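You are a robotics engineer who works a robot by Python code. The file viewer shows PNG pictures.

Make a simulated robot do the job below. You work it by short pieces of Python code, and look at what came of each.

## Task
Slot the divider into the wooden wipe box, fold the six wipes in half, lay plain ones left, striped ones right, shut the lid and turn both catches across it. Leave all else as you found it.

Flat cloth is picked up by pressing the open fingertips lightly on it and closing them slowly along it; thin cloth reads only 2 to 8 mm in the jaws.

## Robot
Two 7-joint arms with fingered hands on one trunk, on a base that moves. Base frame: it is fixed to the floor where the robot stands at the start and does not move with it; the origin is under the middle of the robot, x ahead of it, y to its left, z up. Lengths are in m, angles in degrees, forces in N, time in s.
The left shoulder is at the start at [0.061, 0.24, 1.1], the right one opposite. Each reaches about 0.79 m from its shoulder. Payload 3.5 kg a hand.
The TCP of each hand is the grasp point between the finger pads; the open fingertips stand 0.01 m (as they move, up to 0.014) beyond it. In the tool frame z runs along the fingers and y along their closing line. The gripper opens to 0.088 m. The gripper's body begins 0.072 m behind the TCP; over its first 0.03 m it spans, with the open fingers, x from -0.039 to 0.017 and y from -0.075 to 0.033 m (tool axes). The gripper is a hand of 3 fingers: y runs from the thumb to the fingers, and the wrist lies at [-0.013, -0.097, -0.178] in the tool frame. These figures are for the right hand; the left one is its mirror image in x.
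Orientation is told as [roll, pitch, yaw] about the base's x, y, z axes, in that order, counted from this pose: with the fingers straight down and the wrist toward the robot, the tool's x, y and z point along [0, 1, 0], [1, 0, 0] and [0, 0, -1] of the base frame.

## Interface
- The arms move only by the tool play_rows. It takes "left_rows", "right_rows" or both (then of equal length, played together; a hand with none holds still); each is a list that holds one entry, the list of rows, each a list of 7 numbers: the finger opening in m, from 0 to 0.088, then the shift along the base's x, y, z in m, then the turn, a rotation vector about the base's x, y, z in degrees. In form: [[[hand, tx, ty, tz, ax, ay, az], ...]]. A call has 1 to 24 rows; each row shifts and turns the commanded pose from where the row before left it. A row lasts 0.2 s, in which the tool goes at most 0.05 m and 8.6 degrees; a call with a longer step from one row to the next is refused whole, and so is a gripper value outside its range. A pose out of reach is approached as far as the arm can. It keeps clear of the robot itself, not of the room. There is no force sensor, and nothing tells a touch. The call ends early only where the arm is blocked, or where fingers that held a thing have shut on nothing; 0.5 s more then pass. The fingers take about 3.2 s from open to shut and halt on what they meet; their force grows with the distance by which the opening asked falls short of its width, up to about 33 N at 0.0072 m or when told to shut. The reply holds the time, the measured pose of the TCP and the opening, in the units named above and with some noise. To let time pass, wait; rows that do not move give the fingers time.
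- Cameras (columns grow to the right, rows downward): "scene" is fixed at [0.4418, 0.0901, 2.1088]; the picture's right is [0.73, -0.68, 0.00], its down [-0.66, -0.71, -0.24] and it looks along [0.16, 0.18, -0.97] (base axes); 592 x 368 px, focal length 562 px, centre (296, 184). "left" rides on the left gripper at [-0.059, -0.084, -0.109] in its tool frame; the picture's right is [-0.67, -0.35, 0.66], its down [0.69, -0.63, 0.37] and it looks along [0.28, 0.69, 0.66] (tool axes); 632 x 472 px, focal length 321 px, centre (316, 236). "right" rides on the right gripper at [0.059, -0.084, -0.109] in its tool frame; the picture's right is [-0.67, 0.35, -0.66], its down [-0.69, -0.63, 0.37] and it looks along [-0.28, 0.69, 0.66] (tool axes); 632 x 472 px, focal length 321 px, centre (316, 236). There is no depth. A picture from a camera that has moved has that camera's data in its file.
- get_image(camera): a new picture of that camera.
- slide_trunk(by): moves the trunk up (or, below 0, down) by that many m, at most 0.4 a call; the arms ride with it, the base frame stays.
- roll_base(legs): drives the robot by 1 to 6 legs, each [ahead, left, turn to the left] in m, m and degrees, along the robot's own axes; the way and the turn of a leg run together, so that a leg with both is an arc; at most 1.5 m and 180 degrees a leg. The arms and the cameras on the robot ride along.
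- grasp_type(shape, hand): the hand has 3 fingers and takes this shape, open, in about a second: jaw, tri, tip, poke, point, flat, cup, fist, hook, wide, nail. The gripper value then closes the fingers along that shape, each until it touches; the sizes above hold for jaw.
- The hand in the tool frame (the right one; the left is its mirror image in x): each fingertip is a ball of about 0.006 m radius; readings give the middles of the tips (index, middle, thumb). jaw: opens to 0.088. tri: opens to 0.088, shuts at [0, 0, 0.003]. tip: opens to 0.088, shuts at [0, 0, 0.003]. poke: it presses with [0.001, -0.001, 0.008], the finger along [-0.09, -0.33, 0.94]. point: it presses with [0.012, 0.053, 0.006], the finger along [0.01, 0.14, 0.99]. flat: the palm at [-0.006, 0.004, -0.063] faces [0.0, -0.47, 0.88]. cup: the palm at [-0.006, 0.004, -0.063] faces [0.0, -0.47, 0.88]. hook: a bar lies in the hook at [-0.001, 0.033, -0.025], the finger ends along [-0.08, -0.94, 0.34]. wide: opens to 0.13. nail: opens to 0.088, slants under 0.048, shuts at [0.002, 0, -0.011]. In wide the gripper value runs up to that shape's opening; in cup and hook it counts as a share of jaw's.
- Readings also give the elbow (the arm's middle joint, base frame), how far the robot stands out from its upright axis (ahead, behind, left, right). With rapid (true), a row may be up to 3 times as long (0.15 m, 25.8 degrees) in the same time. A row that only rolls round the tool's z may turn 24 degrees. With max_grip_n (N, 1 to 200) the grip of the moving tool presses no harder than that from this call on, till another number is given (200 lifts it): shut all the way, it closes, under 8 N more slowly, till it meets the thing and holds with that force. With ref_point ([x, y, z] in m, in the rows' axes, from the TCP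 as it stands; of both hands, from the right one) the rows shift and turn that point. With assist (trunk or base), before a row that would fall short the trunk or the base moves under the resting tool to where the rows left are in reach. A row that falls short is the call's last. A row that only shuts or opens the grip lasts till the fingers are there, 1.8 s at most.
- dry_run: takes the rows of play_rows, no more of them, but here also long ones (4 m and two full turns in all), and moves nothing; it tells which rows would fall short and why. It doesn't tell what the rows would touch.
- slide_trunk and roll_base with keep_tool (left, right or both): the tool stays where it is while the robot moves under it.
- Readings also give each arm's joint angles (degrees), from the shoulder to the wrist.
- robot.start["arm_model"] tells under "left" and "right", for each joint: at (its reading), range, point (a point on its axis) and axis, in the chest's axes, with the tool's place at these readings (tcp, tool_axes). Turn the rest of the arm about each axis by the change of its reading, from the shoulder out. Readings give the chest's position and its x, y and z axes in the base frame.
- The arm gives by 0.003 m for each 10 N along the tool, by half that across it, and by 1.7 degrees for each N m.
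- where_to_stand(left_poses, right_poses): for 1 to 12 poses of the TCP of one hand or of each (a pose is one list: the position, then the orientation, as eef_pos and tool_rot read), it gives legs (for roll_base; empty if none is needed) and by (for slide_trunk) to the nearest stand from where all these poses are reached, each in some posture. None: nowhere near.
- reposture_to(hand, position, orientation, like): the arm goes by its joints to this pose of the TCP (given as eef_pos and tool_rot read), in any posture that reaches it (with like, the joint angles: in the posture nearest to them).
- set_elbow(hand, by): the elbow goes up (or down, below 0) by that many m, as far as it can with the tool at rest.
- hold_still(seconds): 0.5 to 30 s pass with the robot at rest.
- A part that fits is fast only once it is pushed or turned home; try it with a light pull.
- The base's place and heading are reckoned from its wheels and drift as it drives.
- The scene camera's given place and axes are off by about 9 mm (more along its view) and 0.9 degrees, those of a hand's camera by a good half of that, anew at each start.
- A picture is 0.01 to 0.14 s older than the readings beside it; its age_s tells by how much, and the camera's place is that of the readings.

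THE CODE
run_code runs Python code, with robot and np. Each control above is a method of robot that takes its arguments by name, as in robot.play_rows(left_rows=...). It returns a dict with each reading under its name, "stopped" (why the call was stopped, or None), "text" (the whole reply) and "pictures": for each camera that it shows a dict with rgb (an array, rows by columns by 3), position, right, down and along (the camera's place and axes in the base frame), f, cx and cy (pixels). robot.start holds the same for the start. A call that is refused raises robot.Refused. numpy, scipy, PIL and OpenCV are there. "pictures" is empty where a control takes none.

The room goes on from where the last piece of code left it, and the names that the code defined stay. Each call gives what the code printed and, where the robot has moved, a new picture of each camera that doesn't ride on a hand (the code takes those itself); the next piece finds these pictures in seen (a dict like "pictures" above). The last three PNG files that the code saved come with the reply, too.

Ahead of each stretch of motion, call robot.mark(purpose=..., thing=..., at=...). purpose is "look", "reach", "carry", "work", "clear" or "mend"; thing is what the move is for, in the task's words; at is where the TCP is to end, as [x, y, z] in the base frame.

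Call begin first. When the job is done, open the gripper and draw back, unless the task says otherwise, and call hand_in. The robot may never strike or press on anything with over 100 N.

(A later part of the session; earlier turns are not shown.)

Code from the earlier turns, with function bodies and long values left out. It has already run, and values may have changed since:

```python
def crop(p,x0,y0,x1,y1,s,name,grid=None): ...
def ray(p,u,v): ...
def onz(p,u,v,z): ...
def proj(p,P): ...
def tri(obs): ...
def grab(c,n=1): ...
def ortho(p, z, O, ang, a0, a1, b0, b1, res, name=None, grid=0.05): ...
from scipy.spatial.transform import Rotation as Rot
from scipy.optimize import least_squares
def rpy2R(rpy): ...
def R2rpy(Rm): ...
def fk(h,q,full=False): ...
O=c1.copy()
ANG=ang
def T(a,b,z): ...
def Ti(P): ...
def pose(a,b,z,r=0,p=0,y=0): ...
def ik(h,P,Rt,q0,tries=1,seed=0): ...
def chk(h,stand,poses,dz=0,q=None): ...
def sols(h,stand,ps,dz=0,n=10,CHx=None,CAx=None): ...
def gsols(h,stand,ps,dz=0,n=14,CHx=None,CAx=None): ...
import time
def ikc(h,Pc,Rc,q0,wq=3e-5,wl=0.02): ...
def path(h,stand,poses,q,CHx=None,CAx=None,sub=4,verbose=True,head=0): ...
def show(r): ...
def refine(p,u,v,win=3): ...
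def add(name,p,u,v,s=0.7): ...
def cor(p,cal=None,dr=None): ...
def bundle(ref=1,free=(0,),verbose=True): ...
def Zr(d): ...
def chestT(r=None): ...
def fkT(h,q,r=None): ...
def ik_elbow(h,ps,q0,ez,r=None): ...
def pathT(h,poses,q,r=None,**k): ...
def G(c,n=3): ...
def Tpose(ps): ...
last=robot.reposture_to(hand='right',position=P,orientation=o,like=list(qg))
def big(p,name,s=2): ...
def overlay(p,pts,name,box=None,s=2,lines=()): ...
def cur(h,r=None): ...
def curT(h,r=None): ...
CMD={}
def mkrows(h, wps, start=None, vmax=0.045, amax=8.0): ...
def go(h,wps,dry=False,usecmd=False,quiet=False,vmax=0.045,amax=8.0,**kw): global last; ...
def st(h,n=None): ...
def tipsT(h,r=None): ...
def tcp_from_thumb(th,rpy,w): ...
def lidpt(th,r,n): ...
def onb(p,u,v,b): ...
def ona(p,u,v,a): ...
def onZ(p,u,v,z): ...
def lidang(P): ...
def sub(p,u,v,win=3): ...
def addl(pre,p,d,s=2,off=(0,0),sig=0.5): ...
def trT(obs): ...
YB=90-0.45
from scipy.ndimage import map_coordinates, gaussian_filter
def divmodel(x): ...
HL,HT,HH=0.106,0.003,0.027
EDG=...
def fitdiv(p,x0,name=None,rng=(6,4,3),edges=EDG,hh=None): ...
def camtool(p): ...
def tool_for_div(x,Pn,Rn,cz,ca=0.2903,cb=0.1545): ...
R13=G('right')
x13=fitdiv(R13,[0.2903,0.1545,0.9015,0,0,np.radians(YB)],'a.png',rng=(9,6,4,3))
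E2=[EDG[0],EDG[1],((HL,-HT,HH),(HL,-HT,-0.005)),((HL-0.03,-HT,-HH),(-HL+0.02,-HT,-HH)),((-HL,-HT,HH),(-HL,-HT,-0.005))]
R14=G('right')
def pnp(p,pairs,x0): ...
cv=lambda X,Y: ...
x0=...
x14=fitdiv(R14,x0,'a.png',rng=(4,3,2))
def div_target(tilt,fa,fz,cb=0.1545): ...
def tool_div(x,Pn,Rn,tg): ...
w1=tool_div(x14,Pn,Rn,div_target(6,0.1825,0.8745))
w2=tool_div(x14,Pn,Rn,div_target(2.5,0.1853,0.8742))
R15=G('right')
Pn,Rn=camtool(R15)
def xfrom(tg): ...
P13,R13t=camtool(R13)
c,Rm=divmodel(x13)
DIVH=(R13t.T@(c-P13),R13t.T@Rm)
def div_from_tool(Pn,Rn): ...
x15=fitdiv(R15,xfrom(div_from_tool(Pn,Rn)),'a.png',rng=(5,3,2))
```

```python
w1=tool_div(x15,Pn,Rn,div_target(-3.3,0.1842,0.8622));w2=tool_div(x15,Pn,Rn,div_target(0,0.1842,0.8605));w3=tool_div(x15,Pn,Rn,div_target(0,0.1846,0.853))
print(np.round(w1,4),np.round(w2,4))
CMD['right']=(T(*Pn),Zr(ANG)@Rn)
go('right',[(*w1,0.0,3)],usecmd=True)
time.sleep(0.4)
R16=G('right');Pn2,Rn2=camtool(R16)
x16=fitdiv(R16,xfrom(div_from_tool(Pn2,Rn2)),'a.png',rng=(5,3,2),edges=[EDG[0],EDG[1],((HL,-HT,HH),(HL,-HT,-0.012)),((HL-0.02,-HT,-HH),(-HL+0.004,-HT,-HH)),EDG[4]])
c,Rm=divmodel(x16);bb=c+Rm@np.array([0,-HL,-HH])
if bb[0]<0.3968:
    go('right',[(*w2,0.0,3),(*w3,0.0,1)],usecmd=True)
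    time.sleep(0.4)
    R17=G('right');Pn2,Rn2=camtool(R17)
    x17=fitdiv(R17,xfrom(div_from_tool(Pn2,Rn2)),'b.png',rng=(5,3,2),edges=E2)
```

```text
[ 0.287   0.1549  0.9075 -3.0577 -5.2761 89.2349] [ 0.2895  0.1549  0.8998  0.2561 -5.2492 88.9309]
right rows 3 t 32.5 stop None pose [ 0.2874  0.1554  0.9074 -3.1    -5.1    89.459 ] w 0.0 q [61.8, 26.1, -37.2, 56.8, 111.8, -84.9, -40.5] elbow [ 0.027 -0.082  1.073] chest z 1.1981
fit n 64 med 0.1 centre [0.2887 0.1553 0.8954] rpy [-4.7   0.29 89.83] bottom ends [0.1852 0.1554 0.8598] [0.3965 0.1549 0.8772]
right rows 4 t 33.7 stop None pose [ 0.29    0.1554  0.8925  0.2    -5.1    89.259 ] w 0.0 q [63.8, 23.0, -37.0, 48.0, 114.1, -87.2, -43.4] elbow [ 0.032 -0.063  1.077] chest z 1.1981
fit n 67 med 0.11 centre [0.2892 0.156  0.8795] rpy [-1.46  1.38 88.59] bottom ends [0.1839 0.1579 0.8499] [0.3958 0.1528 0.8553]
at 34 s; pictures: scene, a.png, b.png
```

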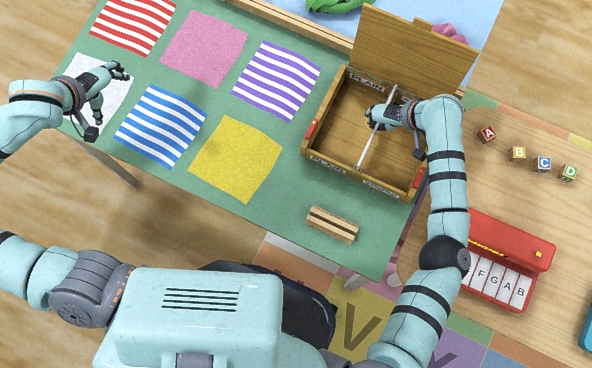

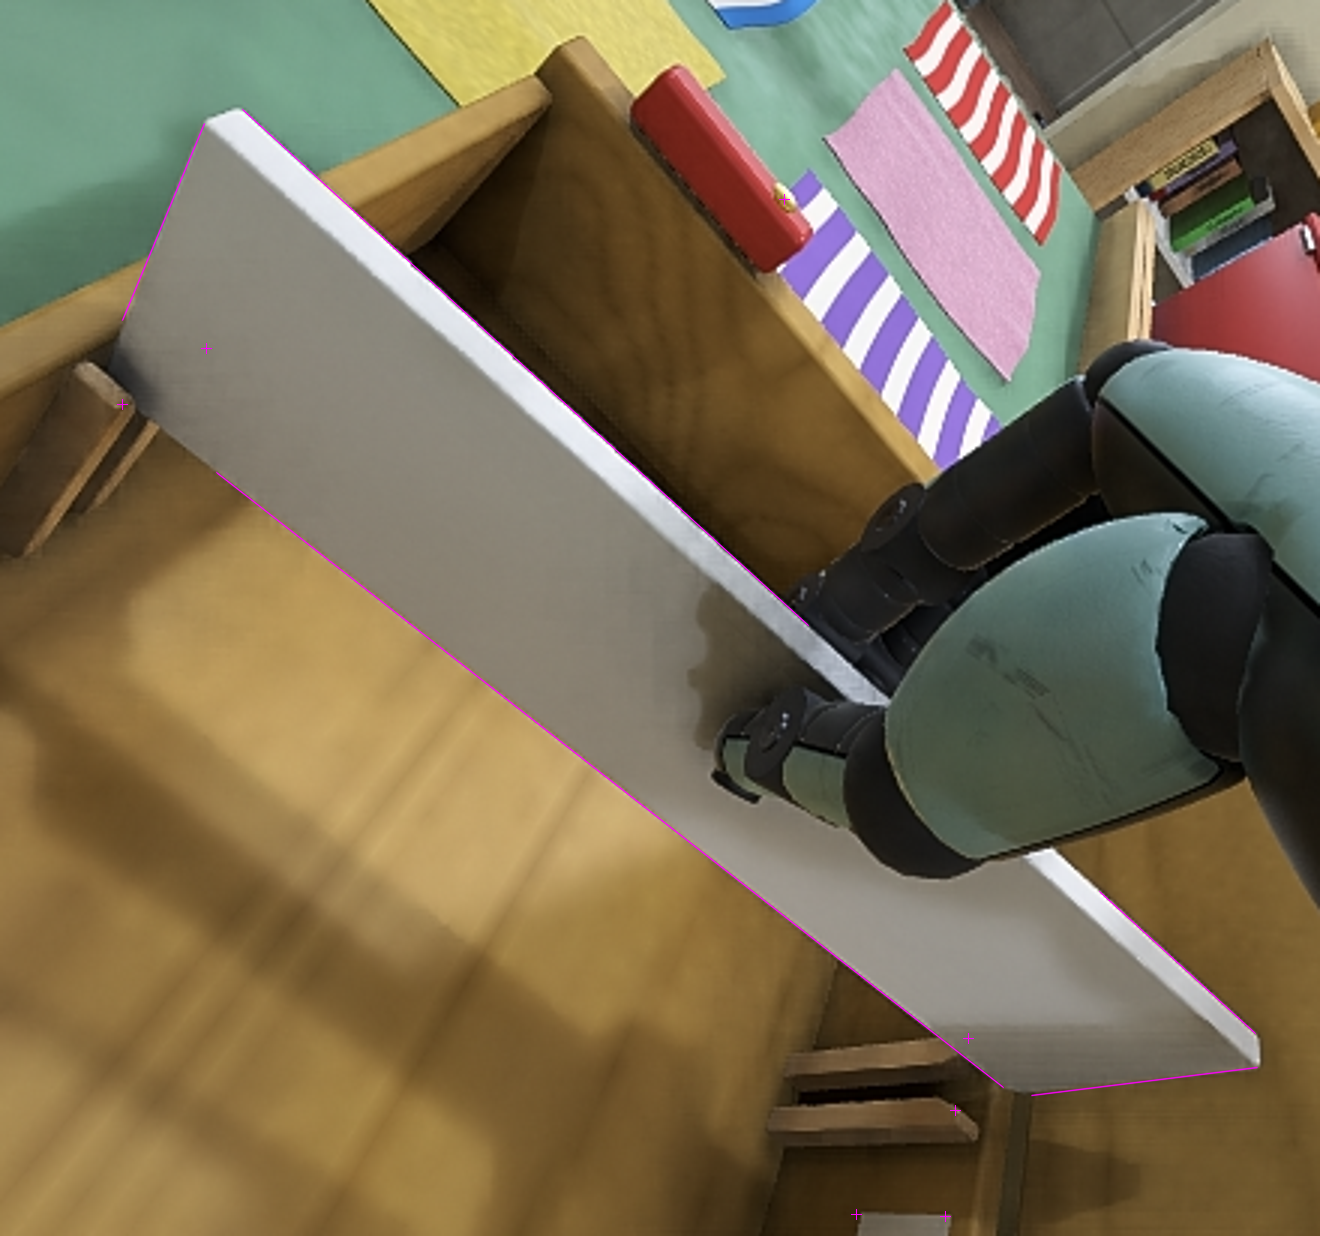

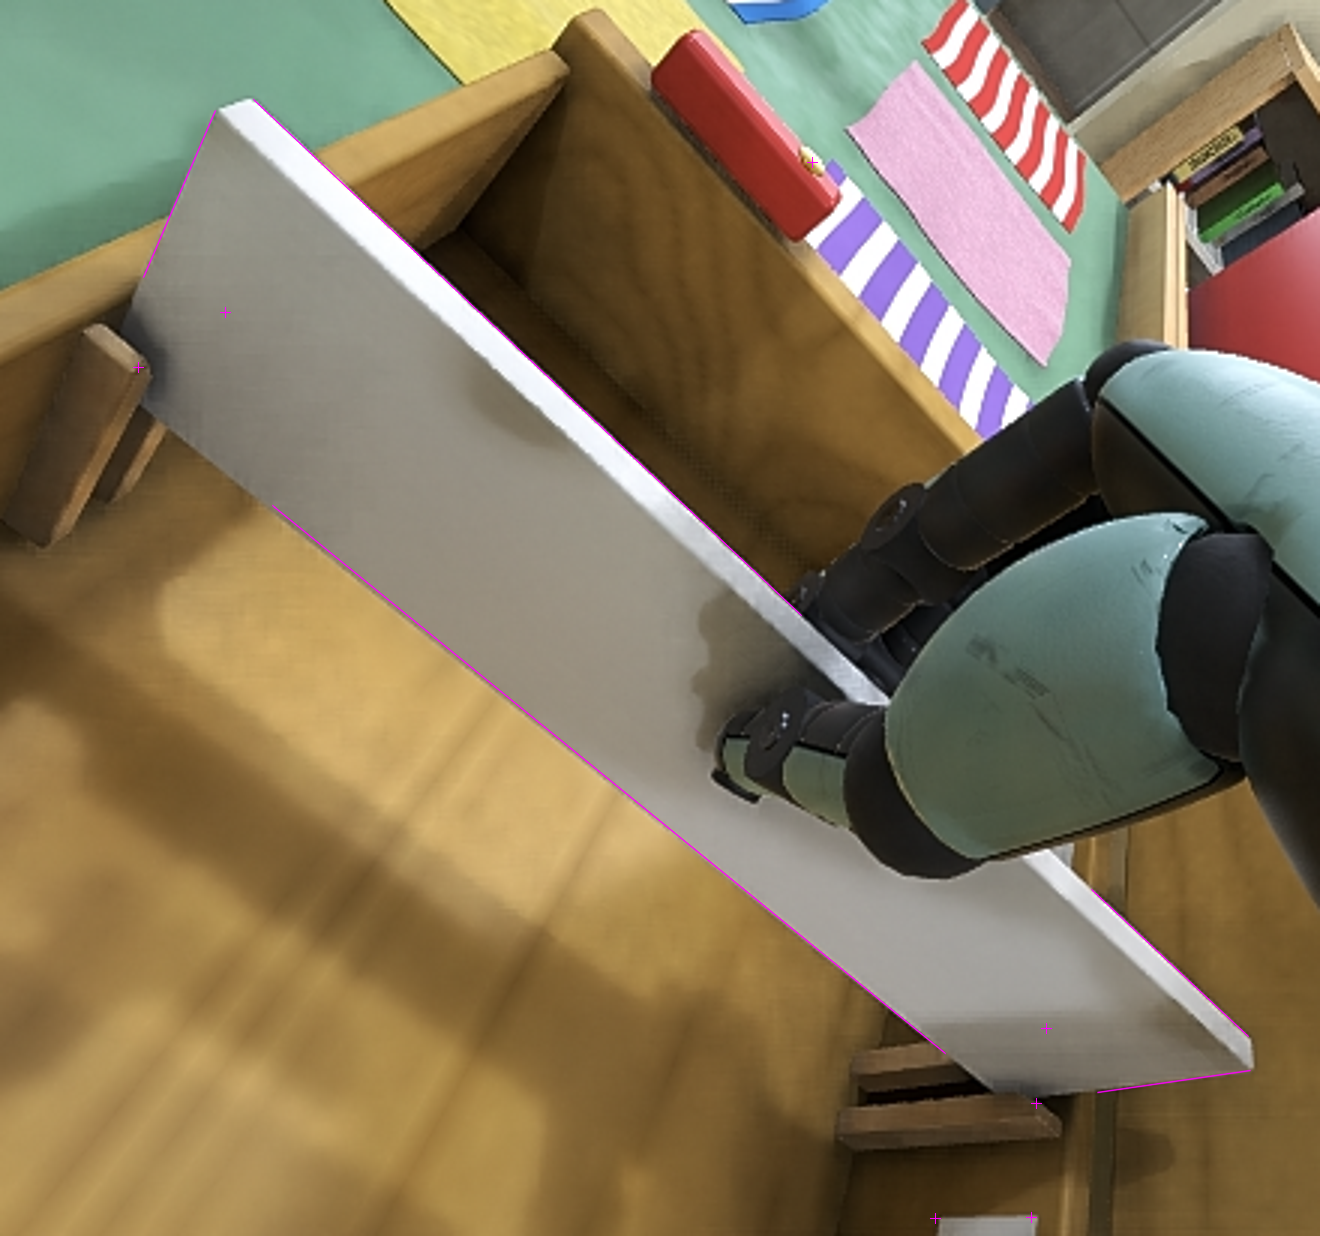

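```python
robot.mark(purpose='work',thing='slot the divider into the box',at=list(T(0.29,0.155,0.848)))
wd=[(0.2902,0.155,0.878,1.0,-5.2,89.2,0.0,2),(0.2902,0.155,0.856,1.2,-5.2,89.2,0.0,3),(0.2902,0.155,0.848,1.2,-5.2,89.2,0.0,2)]
go('right',wd,usecmd=True)
time.sleep(0.4)
R18=G('right');Pn2,Rn2=camtool(R18);print(Pn2)
x18=fitdiv(R18,xfrom(div_from_tool(Pn2,Rn2)),'b.png',rng=(6,4,3,2),edges=[EDG[0],((-0.06,HT,HH),(-0.1,HT,HH)),((HL,-HT,HH),(0.02,-HT,HH)),((HL-0.02,-HT,-HH),(-HL+0.02,-HT,-HH))])
big(R18,'r.png')
```

```text
right rows 7 t 35.4 stop None pose [ 0.2902  0.1551  0.8501  1.1    -5.2    89.259 ] w 0.0 q [63.8, 18.4, -35.9, 36.9, 113.0, -85.1, -52.5] elbow [ 0.032 -0.04   1.07 ] chest z 1.1982
[0.2903 0.1556 0.8502]
numpy/_core/fromnumeric.py:3860: RuntimeWarning: Mean of empty slice.
  return _methods._mean(a, axis=axis, dtype=dtype,
numpy/_core/_methods.py:144: RuntimeWarning: invalid value encountered in scalar divide
  ret = ret.dtype.type(ret / rcount)
fit n 0 med nan centre [0.0674 0.1592 0.8376] rpy [ 0.4   2.63 89.68] bottom ends [-0.0388  0.1586  0.8114] [0.1732 0.1573 0.8099]
at 35 s; pictures: scene, b.png, r.png
```

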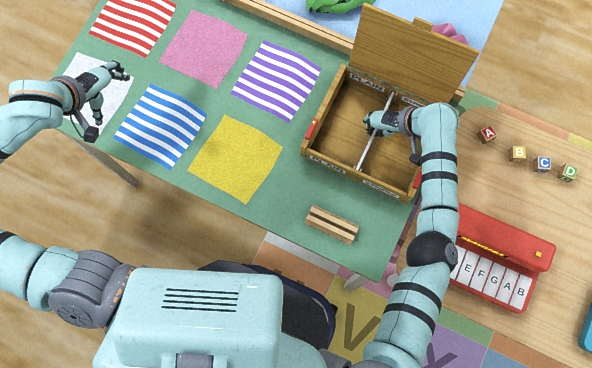

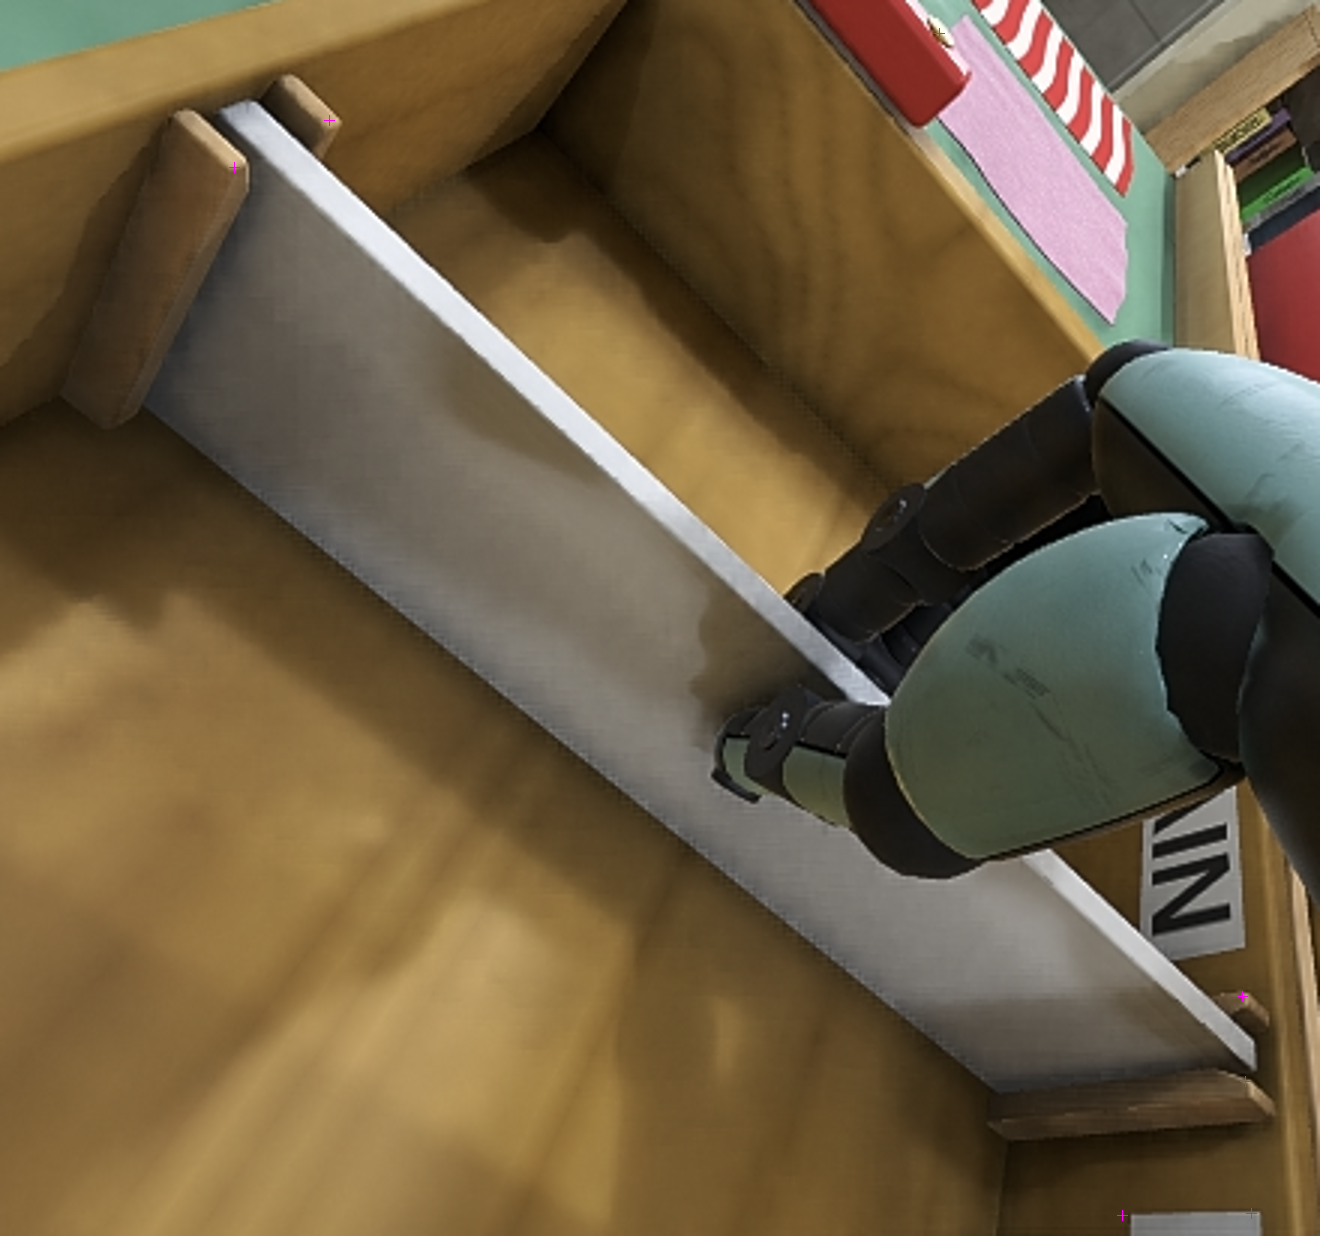

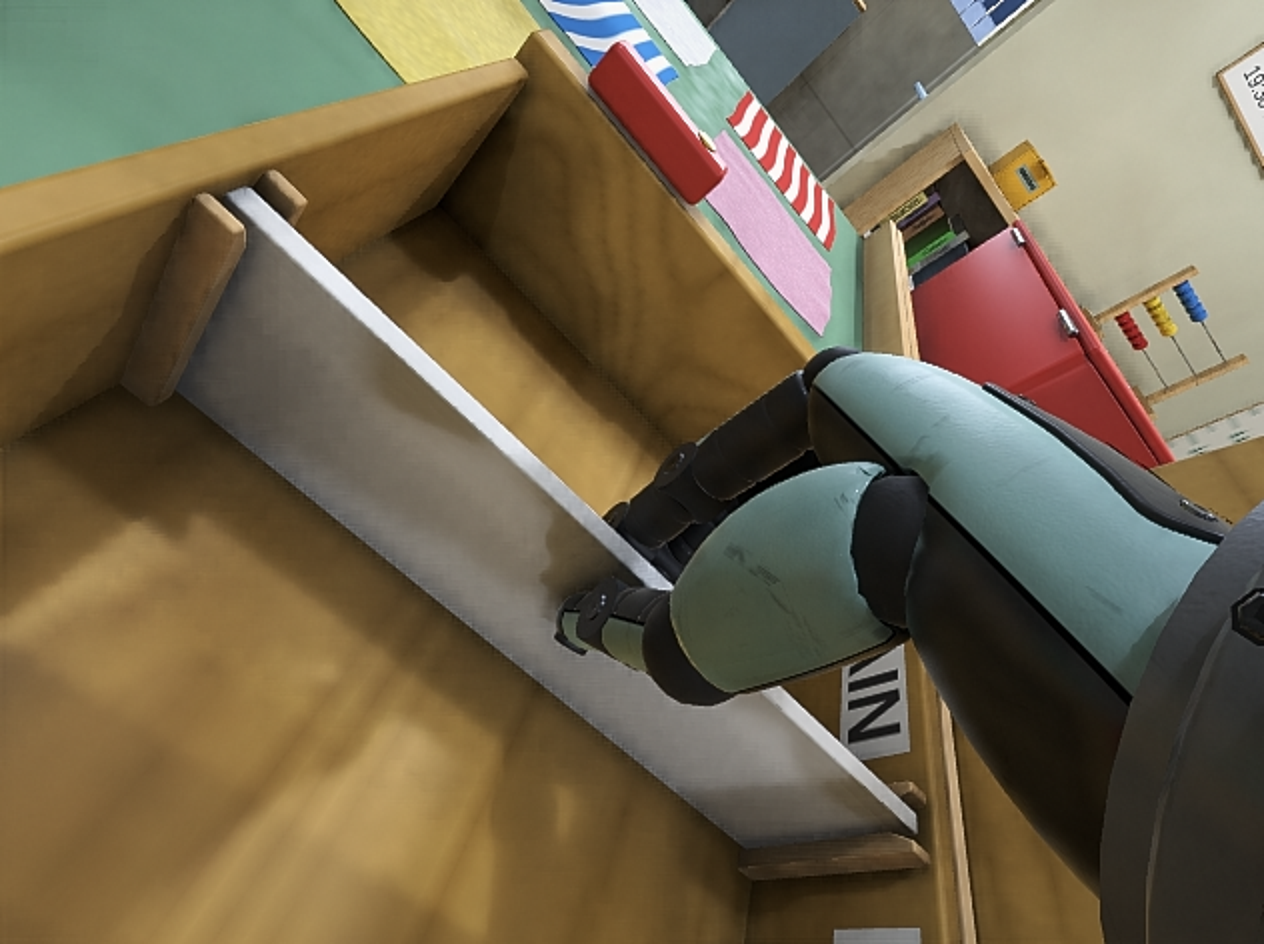

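```python
crop(R18,50,160,130,240,12,'a.png',10);crop(R18,340,390,420,470,12,'b.png',10)
print('floor FL corner',trT([(R18,40+536/3,60+130/3),(R16,40+440/3,60+232/3),(R15,40+420/3,60+185/3)]))
print('div bottom',onb(R18,40+150/3,60+408/3,0.1522),onb(R18,40+995/3,60+1092/3,0.1507))
print('rib foot',onb(R18,40+105/3,60+429/3,0.1465),onb(R18,40+62/3,60+395/3,0.1465),onb(R18,40+1003/3,60+1141/3,0.145))
print('div top',onb(R18,40+222/3,60+112/3,0.1522),onb(R18,40+1254/3,60+1069/3,0.1507))
```

```text
floor FL corner (array([0.1842, 0.2896, 0.8039]), array([0.8, 1.2, 1.4]))
div bottom [0.1927 0.1522 0.8121] [0.3921 0.1507 0.8106]
rib foot [0.1912 0.1465 0.8097] [0.1844 0.1465 0.8099] [0.4    0.145  0.8073]
div top [0.1857 0.1522 0.8672] [0.3943 0.1507 0.8666]
at 35 s; pictures: a.png, b.png
```

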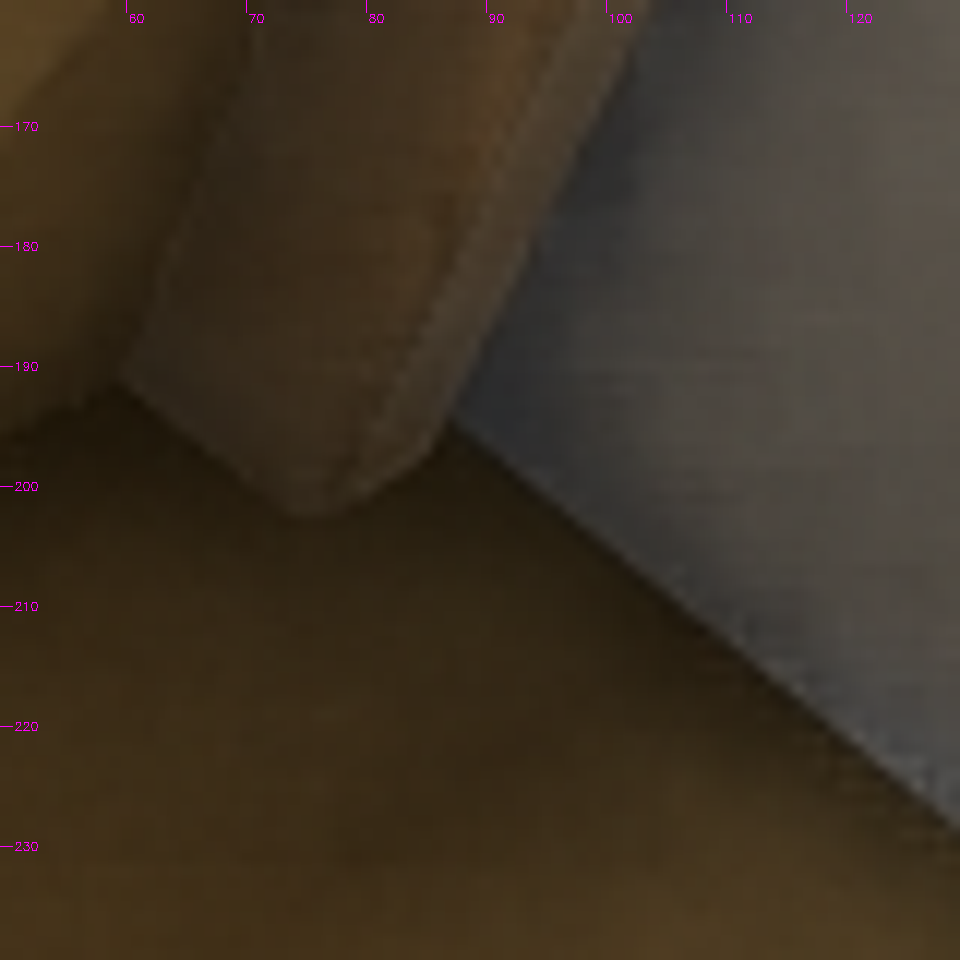

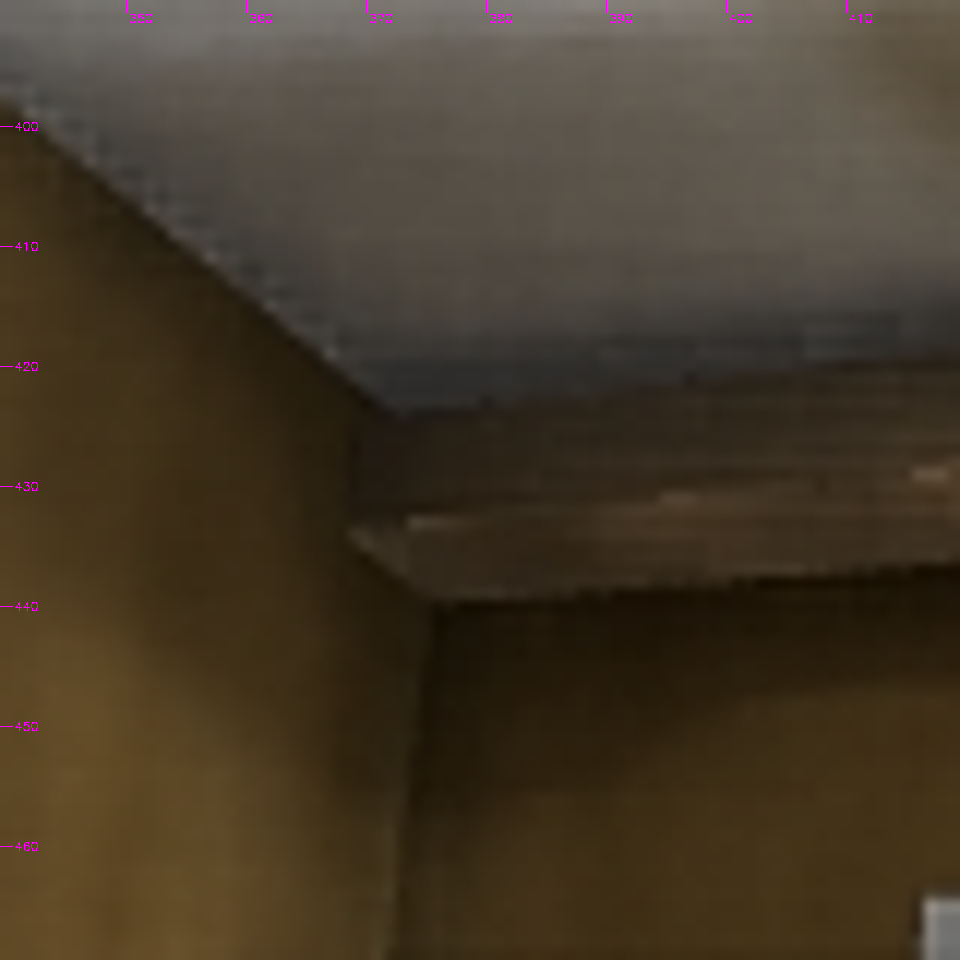

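```python
def divz(p):
    g=gaussian_filter(p['rgb'].astype(float).min(2),0.6);q=cor(p);out=[]
    for a,b in ((0.21,0.152),(0.25,0.1517),(0.36,0.151)):
        zs=np.arange(0.802,0.820,0.0001);uv=np.array([proj(q,T(a,b,z)) for z in zs])-0.5
        v=map_coordinates(g,[uv[:,1],uv[:,0]],order=3,prefilter=False);out.append(round(zs[np.gradient(v).argmax()],4))
    return out
print(divz(R18))
for z in (0.844,0.840):
    go('right',[(0.2902,0.155,z,1.2,-5.2,89.2,0.0,2)],usecmd=True)
    time.sleep(0.2);Rp=G('right');print(z,camtool(Rp)[0],divz(Rp))
    if last['stopped']: break
big(Rp,'r.png')
```

```text
[np.float64(0.8115), np.float64(0.8115), np.float64(0.8106)]
right rows 2 t 35.8 stop None pose [ 0.2902  0.155   0.8495  1.     -5.2    89.259 ] w 0.0 q [64.1, 18.0, -35.8, 35.6, 113.0, -85.0, -53.3] elbow [ 0.033 -0.038  1.071] chest z 1.1983
0.844 [0.2901 0.1554 0.8497] [np.float64(0.8112), np.float64(0.8111), np.float64(0.8103)]
right rows 2 t 36.6 stop None pose [ 0.2903  0.1552  0.8488  0.9    -5.3    89.259 ] w 0.0 q [64.5, 17.5, -35.5, 34.3, 113.0, -85.0, -54.2] elbow [ 0.034 -0.035  1.073] chest z 1.1983
0.84 [0.2903 0.1557 0.849 ] [np.float64(0.8116), np.float64(0.8114), np.float64(0.8106)]
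at 37 s; pictures: scene, r.png
```

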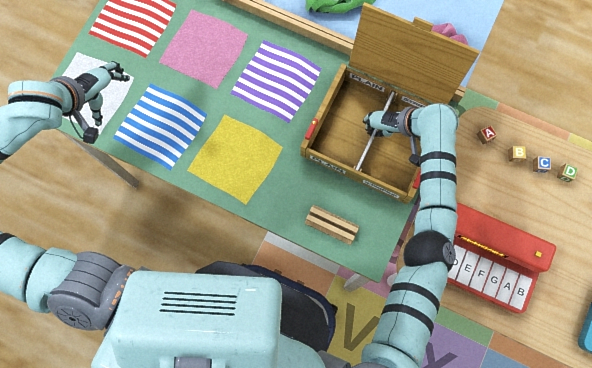

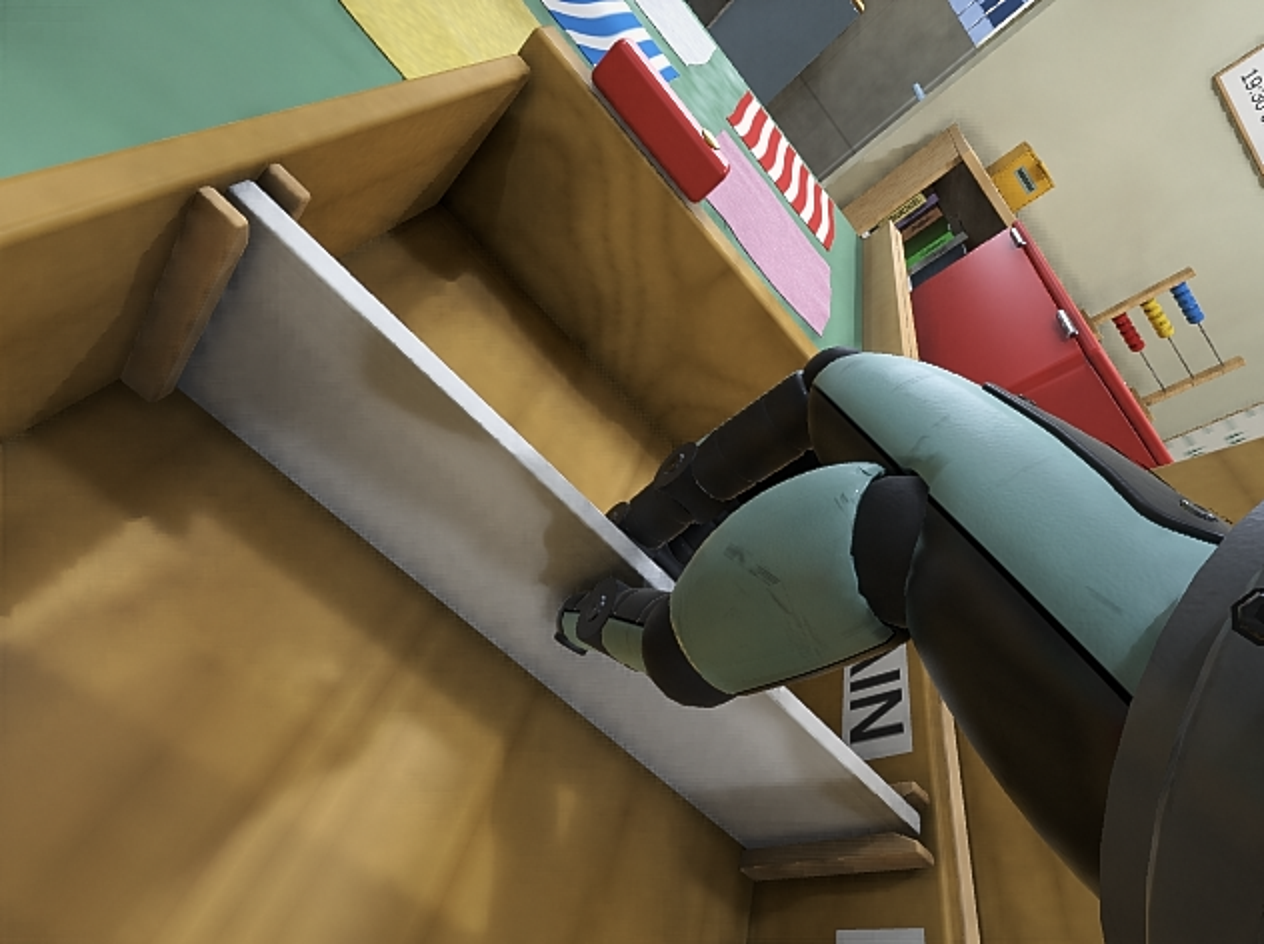

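```python
go('right',[(0.2902,0.155,0.8365,1.2,-5.2,89.2,0.0,2)],usecmd=True)
time.sleep(0.2);Rp=G('right');print(camtool(Rp)[0],divz(Rp))
if not last['stopped']:
    go('right',[(0.2902,0.155,0.8528,1.2,-5.2,89.2,0.0,3)],usecmd=True)
    time.sleep(0.3);Rp=G('right');print(camtool(Rp)[0],divz(Rp))
```

```text
right rows 2 t 37.2 stop None pose [ 0.2908  0.1553  0.8484  0.8    -5.4    89.159 ] w 0.0 q [64.7, 17.2, -35.4, 33.3, 113.0, -84.8, -54.8] elbow [ 0.033 -0.033  1.073] chest z 1.1983
[0.2907 0.1557 0.8485] [np.float64(0.8114), np.float64(0.8113), np.float64(0.8106)]
right rows 3 t 38.3 stop None pose [ 0.2909  0.1552  0.8528  1.1    -5.1    89.159 ] w 0.0 q [63.7, 18.7, -35.7, 37.8, 112.7, -85.4, -51.5] elbow [ 0.032 -0.042  1.07 ] chest z 1.198
[0.2908 0.1557 0.8529] [np.float64(0.815), np.float64(0.8146), np.float64(0.8131)]
at 38 s; pictures: scene
```

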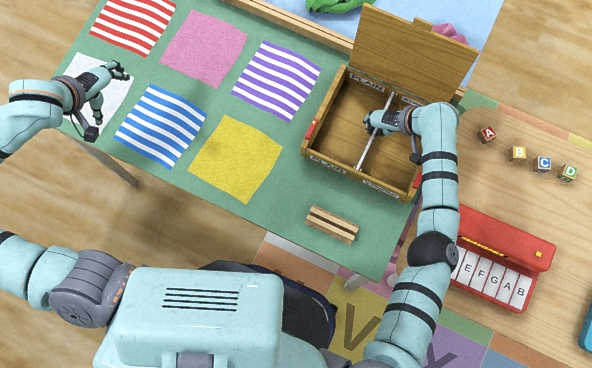

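```python
Sx=G('scene',4);crop(Sx,150,220,400,368,5,'s.png',20)
for z in (0.15,0.25,0.35,0.45):
    print(z,[np.round(onZ(Sx,u,v,z)[:2],3) for u,v in ((215,262),(250,263),(320,291),(335,305),(328,335))])
```

```text
0.15 [array([-0.125,  0.482]), array([-0.077,  0.37 ]), array([-0.061,  0.11 ]), array([-0.082,  0.044]), array([-0.182,  0.025])]
0.25 [array([-0.127,  0.464]), array([-0.081,  0.358]), array([-0.066,  0.111]), array([-0.086,  0.049]), array([-0.181,  0.031])]
0.35 [array([-0.13 ,  0.446]), array([-0.086,  0.346]), array([-0.072,  0.112]), array([-0.091,  0.053]), array([-0.181,  0.036])]
0.45 [array([-0.132,  0.429]), array([-0.091,  0.334]), array([-0.077,  0.114]), array([-0.095,  0.058]), array([-0.18 ,  0.042])]
at 38 s; pictures: s.png
```

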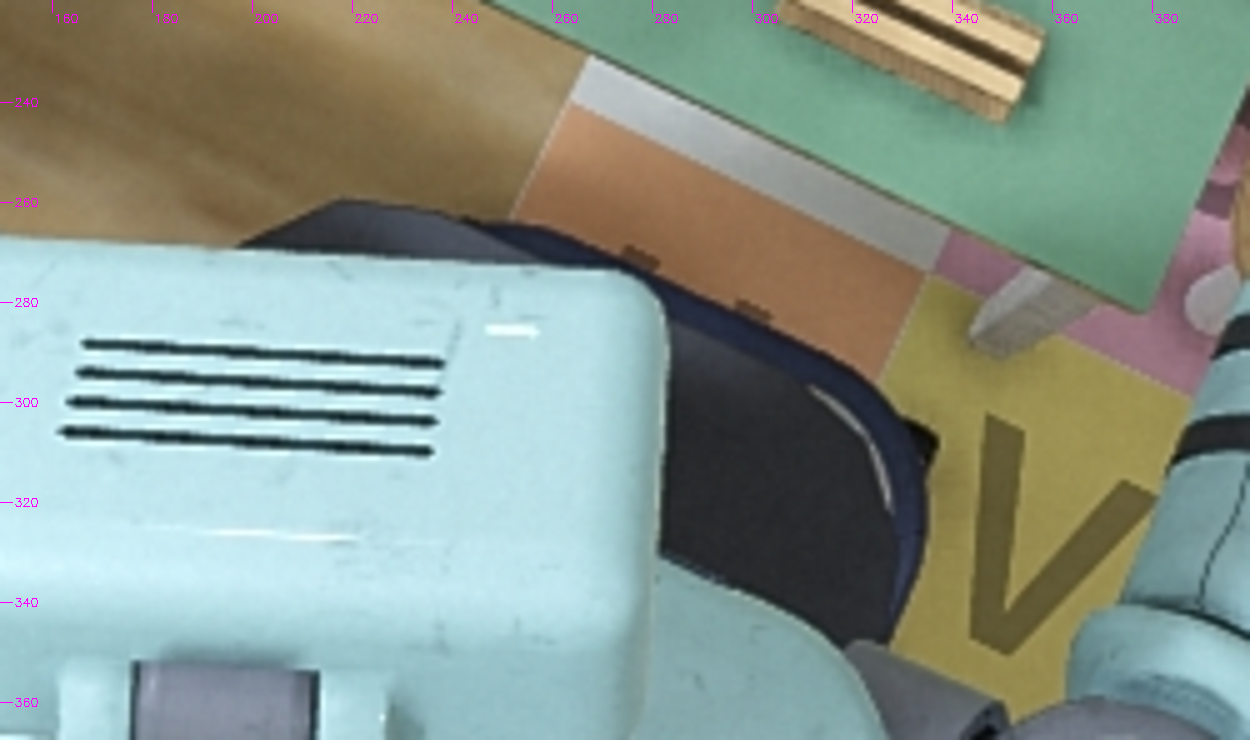

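```python
robot.mark(purpose='clear',thing='divider',at=list(T(0.24,0.165,0.99)))
go('right',[(0.2902,0.155,0.8485,1.2,-5.2,89.2,0.0,1),(0.2902,0.155,0.8485,1.2,-5.2,89.2,0.028,1),(0.2902,0.155,0.89,1.0,-4,89.2,0.028),(0.275,0.16,0.94,0,-2,89.5,0.028),(0.24,0.165,0.99,0,0,90,0.028)],usecmd=True)
time.sleep(0.4)
R19=G('right');big(R19,'r.png')
for ps in [(0.097,0.372,0.90,0,0,-94),(0.097,0.372,0.81,0,0,-94),(0.11,0.51,0.83,0,-25,-94)]:
  for ez in [0.98,1.05,1.12]:
    e,q=ik_elbow('left',ps,np.array([45,35,45,100,-100,100,0.]),ez);print(ps,ez,round(e,4),np.round(q),np.round(fkT('left',q)[2][3],2))
```

```text
right rows 7 t 41.1 stop None pose [ 0.2393  0.1656  0.9909 -0.3     0.1    89.859 ] w 0.0278 q [66.5, 34.2, -41.4, 76.9, 117.1, -93.4, -16.0] elbow [ 0.034 -0.112  1.108] chest z 1.1971
(0.097, 0.372, 0.9, 0, 0, -94) 0.98 0.0 [  29.   36.  -19.  109. -140.  112.   93.] [-0.11  0.61  0.98]
(0.097, 0.372, 0.9, 0, 0, -94) 1.05 0.0 [  38.   52.  -37.  109. -116.   86.  107.] [-0.09  0.66  1.05]
(0.097, 0.372, 0.9, 0, 0, -94) 1.12 0.0 [ 52.  63. -59. 110. -99.  66. 113.] [-0.07  0.68  1.12]
(0.097, 0.372, 0.81, 0, 0, -94) 0.98 0.0 [  27.   39.  -31.   99. -131.   91.   93.] [-0.13  0.62  0.98]
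(0.097, 0.372, 0.81, 0, 0, -94) 1.05 0.0 [  40.   53.  -54.   99. -108.   66.  105.] [-0.09  0.66  1.05]
(0.097, 0.372, 0.81, 0, 0, -94) 1.12 0.0 [ 59.  59. -81. 100. -86.  46. 108.] [-0.05  0.66  1.12]
(0.11, 0.51, 0.83, 0, -25, -94) 0.98 0.0 [  21.   40.   -4.   72. -118.  117.   46.] [-0.15  0.64  0.98]
(0.11, 0.51, 0.83, 0, -25, -94) 1.05 0.0 [ 29.  58. -37.  72. -77.  92.  49.] [-0.13  0.69  1.05]
(0.11, 0.51, 0.83, 0, -25, -94) 1.12 0.0 [ 48.  68. -76.  73. -43.  78.  38.] [-0.1   0.7   1.12]
at 41 s; pictures: scene, r.png
```

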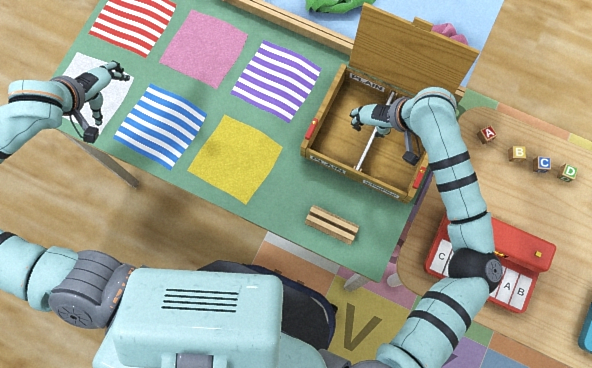

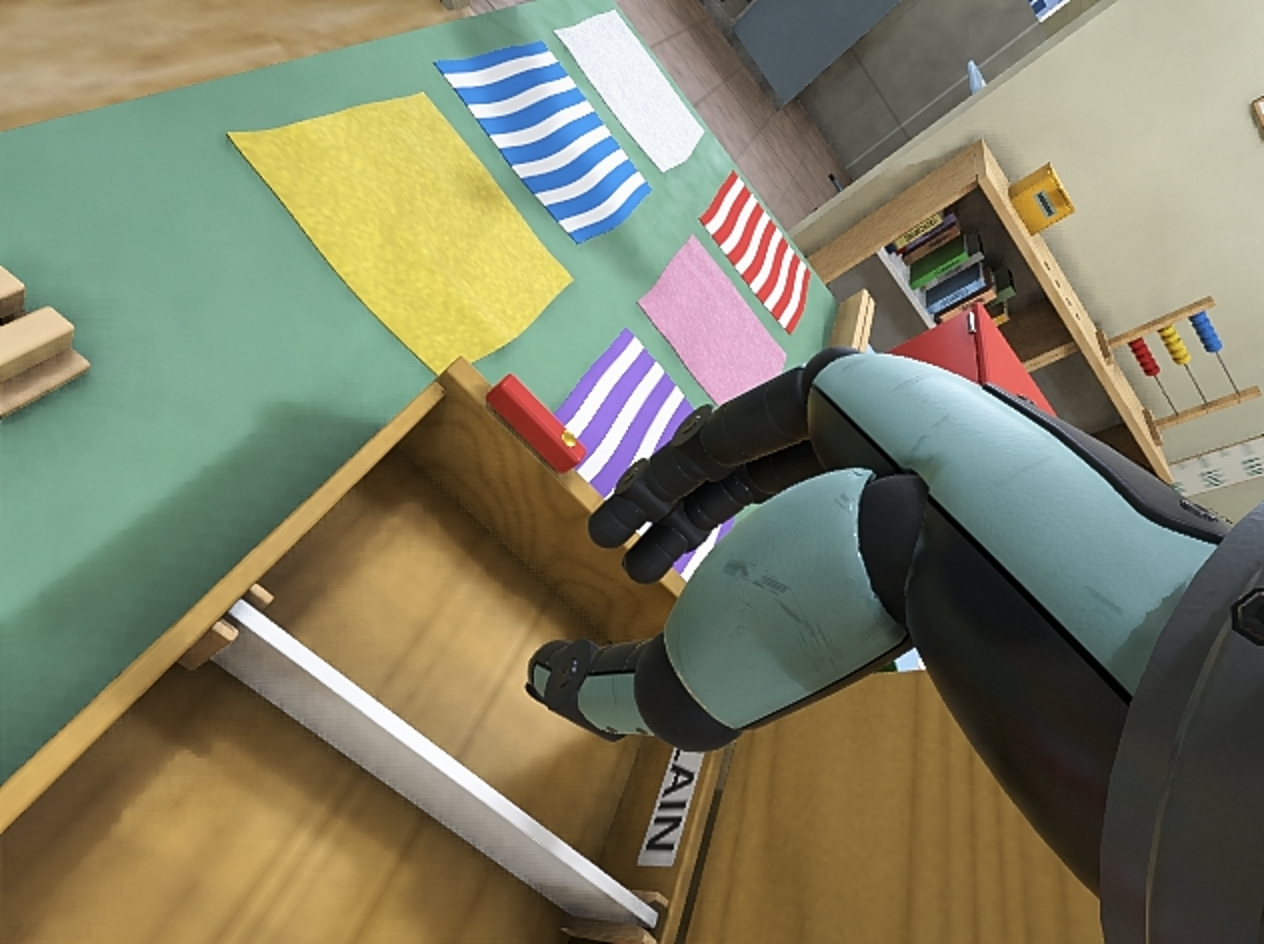

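```python
ps=(0.098,0.385,0.90,0,-1.5,-95.6)
e,qg=ik_elbow('left',ps,np.array([38,52,-37,109,-116,86,107.]),1.05);print(e,qg)
q0=np.array(last['left_joint angles'])
for s in np.linspace(0,1,11):
    P,Rt,pts=fkT('left',q0+(qg-q0)*s);print(round(s,1),P,'wrist',pts[5],'elbow',pts[3])
for ez in (1.0,1.05,1.1):
  for q0_ in ([20,60,30,110,120,-100,-150],[20,60,30,110,120,-100,150],[20,60,0,110,0,100,0]):
    e,q=ik_elbow('left',ps,np.array(q0_,float),ez);print(ez,round(e,4),np.round(q))
d=go('left',[(*ps,0.025)],dry=True)
```

```text
3.696910168551056e-15 [  36.4171   53.2015  -35.2718  107.6271 -113.6944   87.2059  101.719 ]
0.0 [0.0412 0.6204 1.1252] wrist [-0.056   0.6321  1.303 ] elbow [-0.2993  0.7555  1.2129]
0.1 [0.1036 0.6404 1.1424] wrist [-0.0448  0.6486  1.2805] elbow [-0.2949  0.7563  1.1886]
0.2 [0.1524 0.6512 1.1683] wrist [-0.0309  0.6593  1.255 ] elbow [-0.2861  0.7554  1.1641]
0.3 [0.1848 0.6421 1.1937] wrist [-0.0142  0.6632  1.2277] elbow [-0.2729  0.7527  1.1403]
0.4 [0.2014 0.6082 1.2077] wrist [0.0052 0.6595 1.1998] elbow [-0.2558  0.7478  1.1179]
0.5 [0.2036 0.5524 1.2007] wrist [0.0266 0.6476 1.1725] elbow [-0.2349  0.7406  1.0978]
0.6 [0.1924 0.4858 1.1676] wrist [0.0489 0.6277 1.147 ] elbow [-0.211   0.731   1.0805]
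0.7 [0.1703 0.424  1.1095] wrist [0.0708 0.6003 1.1243] elbow [-0.1846  0.719   1.0667]
0.8 [0.142  0.3825 1.0355] wrist [0.0909 0.5663 1.1047] elbow [-0.1565  0.7046  1.0569]
0.9 [0.1153 0.3701 0.9603] wrist [0.1078 0.5272 1.0885] elbow [-0.1275  0.6879  1.0513]
1.0 [0.098 0.385 0.9  ] wrist [0.1205 0.4847 1.0753] elbow [-0.0984  0.6691  1.05  ]
1.0 0.0 [  30.   42.  -22.  107.  116. -105.  -20.]
1.0 0.0 [  30.   42.  -22.  107.  116. -105.  -20.]
1.0 0.0 [  30.   42.  -22.  107. -130.  105.   94.]
1.05 0.0 [ 36.  53. -35. 108. 117. -87. -27.]
1.05 0.0 [ 36.  53. -35. 108. 117. -87. -27.]
1.05 0.0 [  36.   53.  -35.  108. -114.   87.  102.]
1.1 0.0 [ 46.  62. -50. 108. 120. -72. -34.]
1.1 0.0 [ 46.  62. -50. 108. 120. -72. -34.]
1.1 0.0 [  46.   62.  -50.  108. -100.   72.  106.]
13 every row is in reach
left fingertips at the last pose, as now bent (base frame): [[0.605, 0.37, 0.901], [0.619, 0.372, 0.9], [0.583, 0.466, 0.9]]
at 41 s; pictures: scene
```

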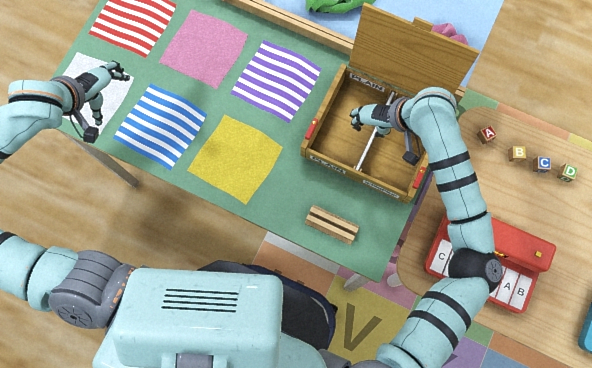

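```python
YW=-95.6
robot.mark(purpose='reach',thing='yellow wipe, right edge',at=list(T(0.098,0.373,0.81)))
go('left',[(0.095,0.40,0.90,0,-1.5,-90,0.025),(0.098,0.376,0.845,0,-1.5,YW,0.025)])
time.sleep(0.4)
L3=G('left');big(L3,'l.png');print(tipsT('left'))
ortho(cor(L3),0.8018,O,ANG,-0.02,0.22,0.28,0.56,0.0003,'a.png',0.02)
ortho(cor(R19),0.8018,O,ANG,-0.02,0.22,0.28,0.56,0.0003,'b.png',0.02)
```

```text
left rows 14 t 44.3 stop None pose [  0.0976   0.3746   0.8444   0.1     -1.7    -95.541 ] w 0.0262 q [34.7, 50.7, -41.5, 103.5, 110.7, -78.9, -34.4] elbow [-0.103  0.66   1.034] chest z 1.1978
[[0.0909 0.3574 0.8427]
 [0.105  0.3556 0.8419]
 [0.0999 0.3944 0.8422]]
at 44 s; pictures: scene, l.png, a.png, b.png
```

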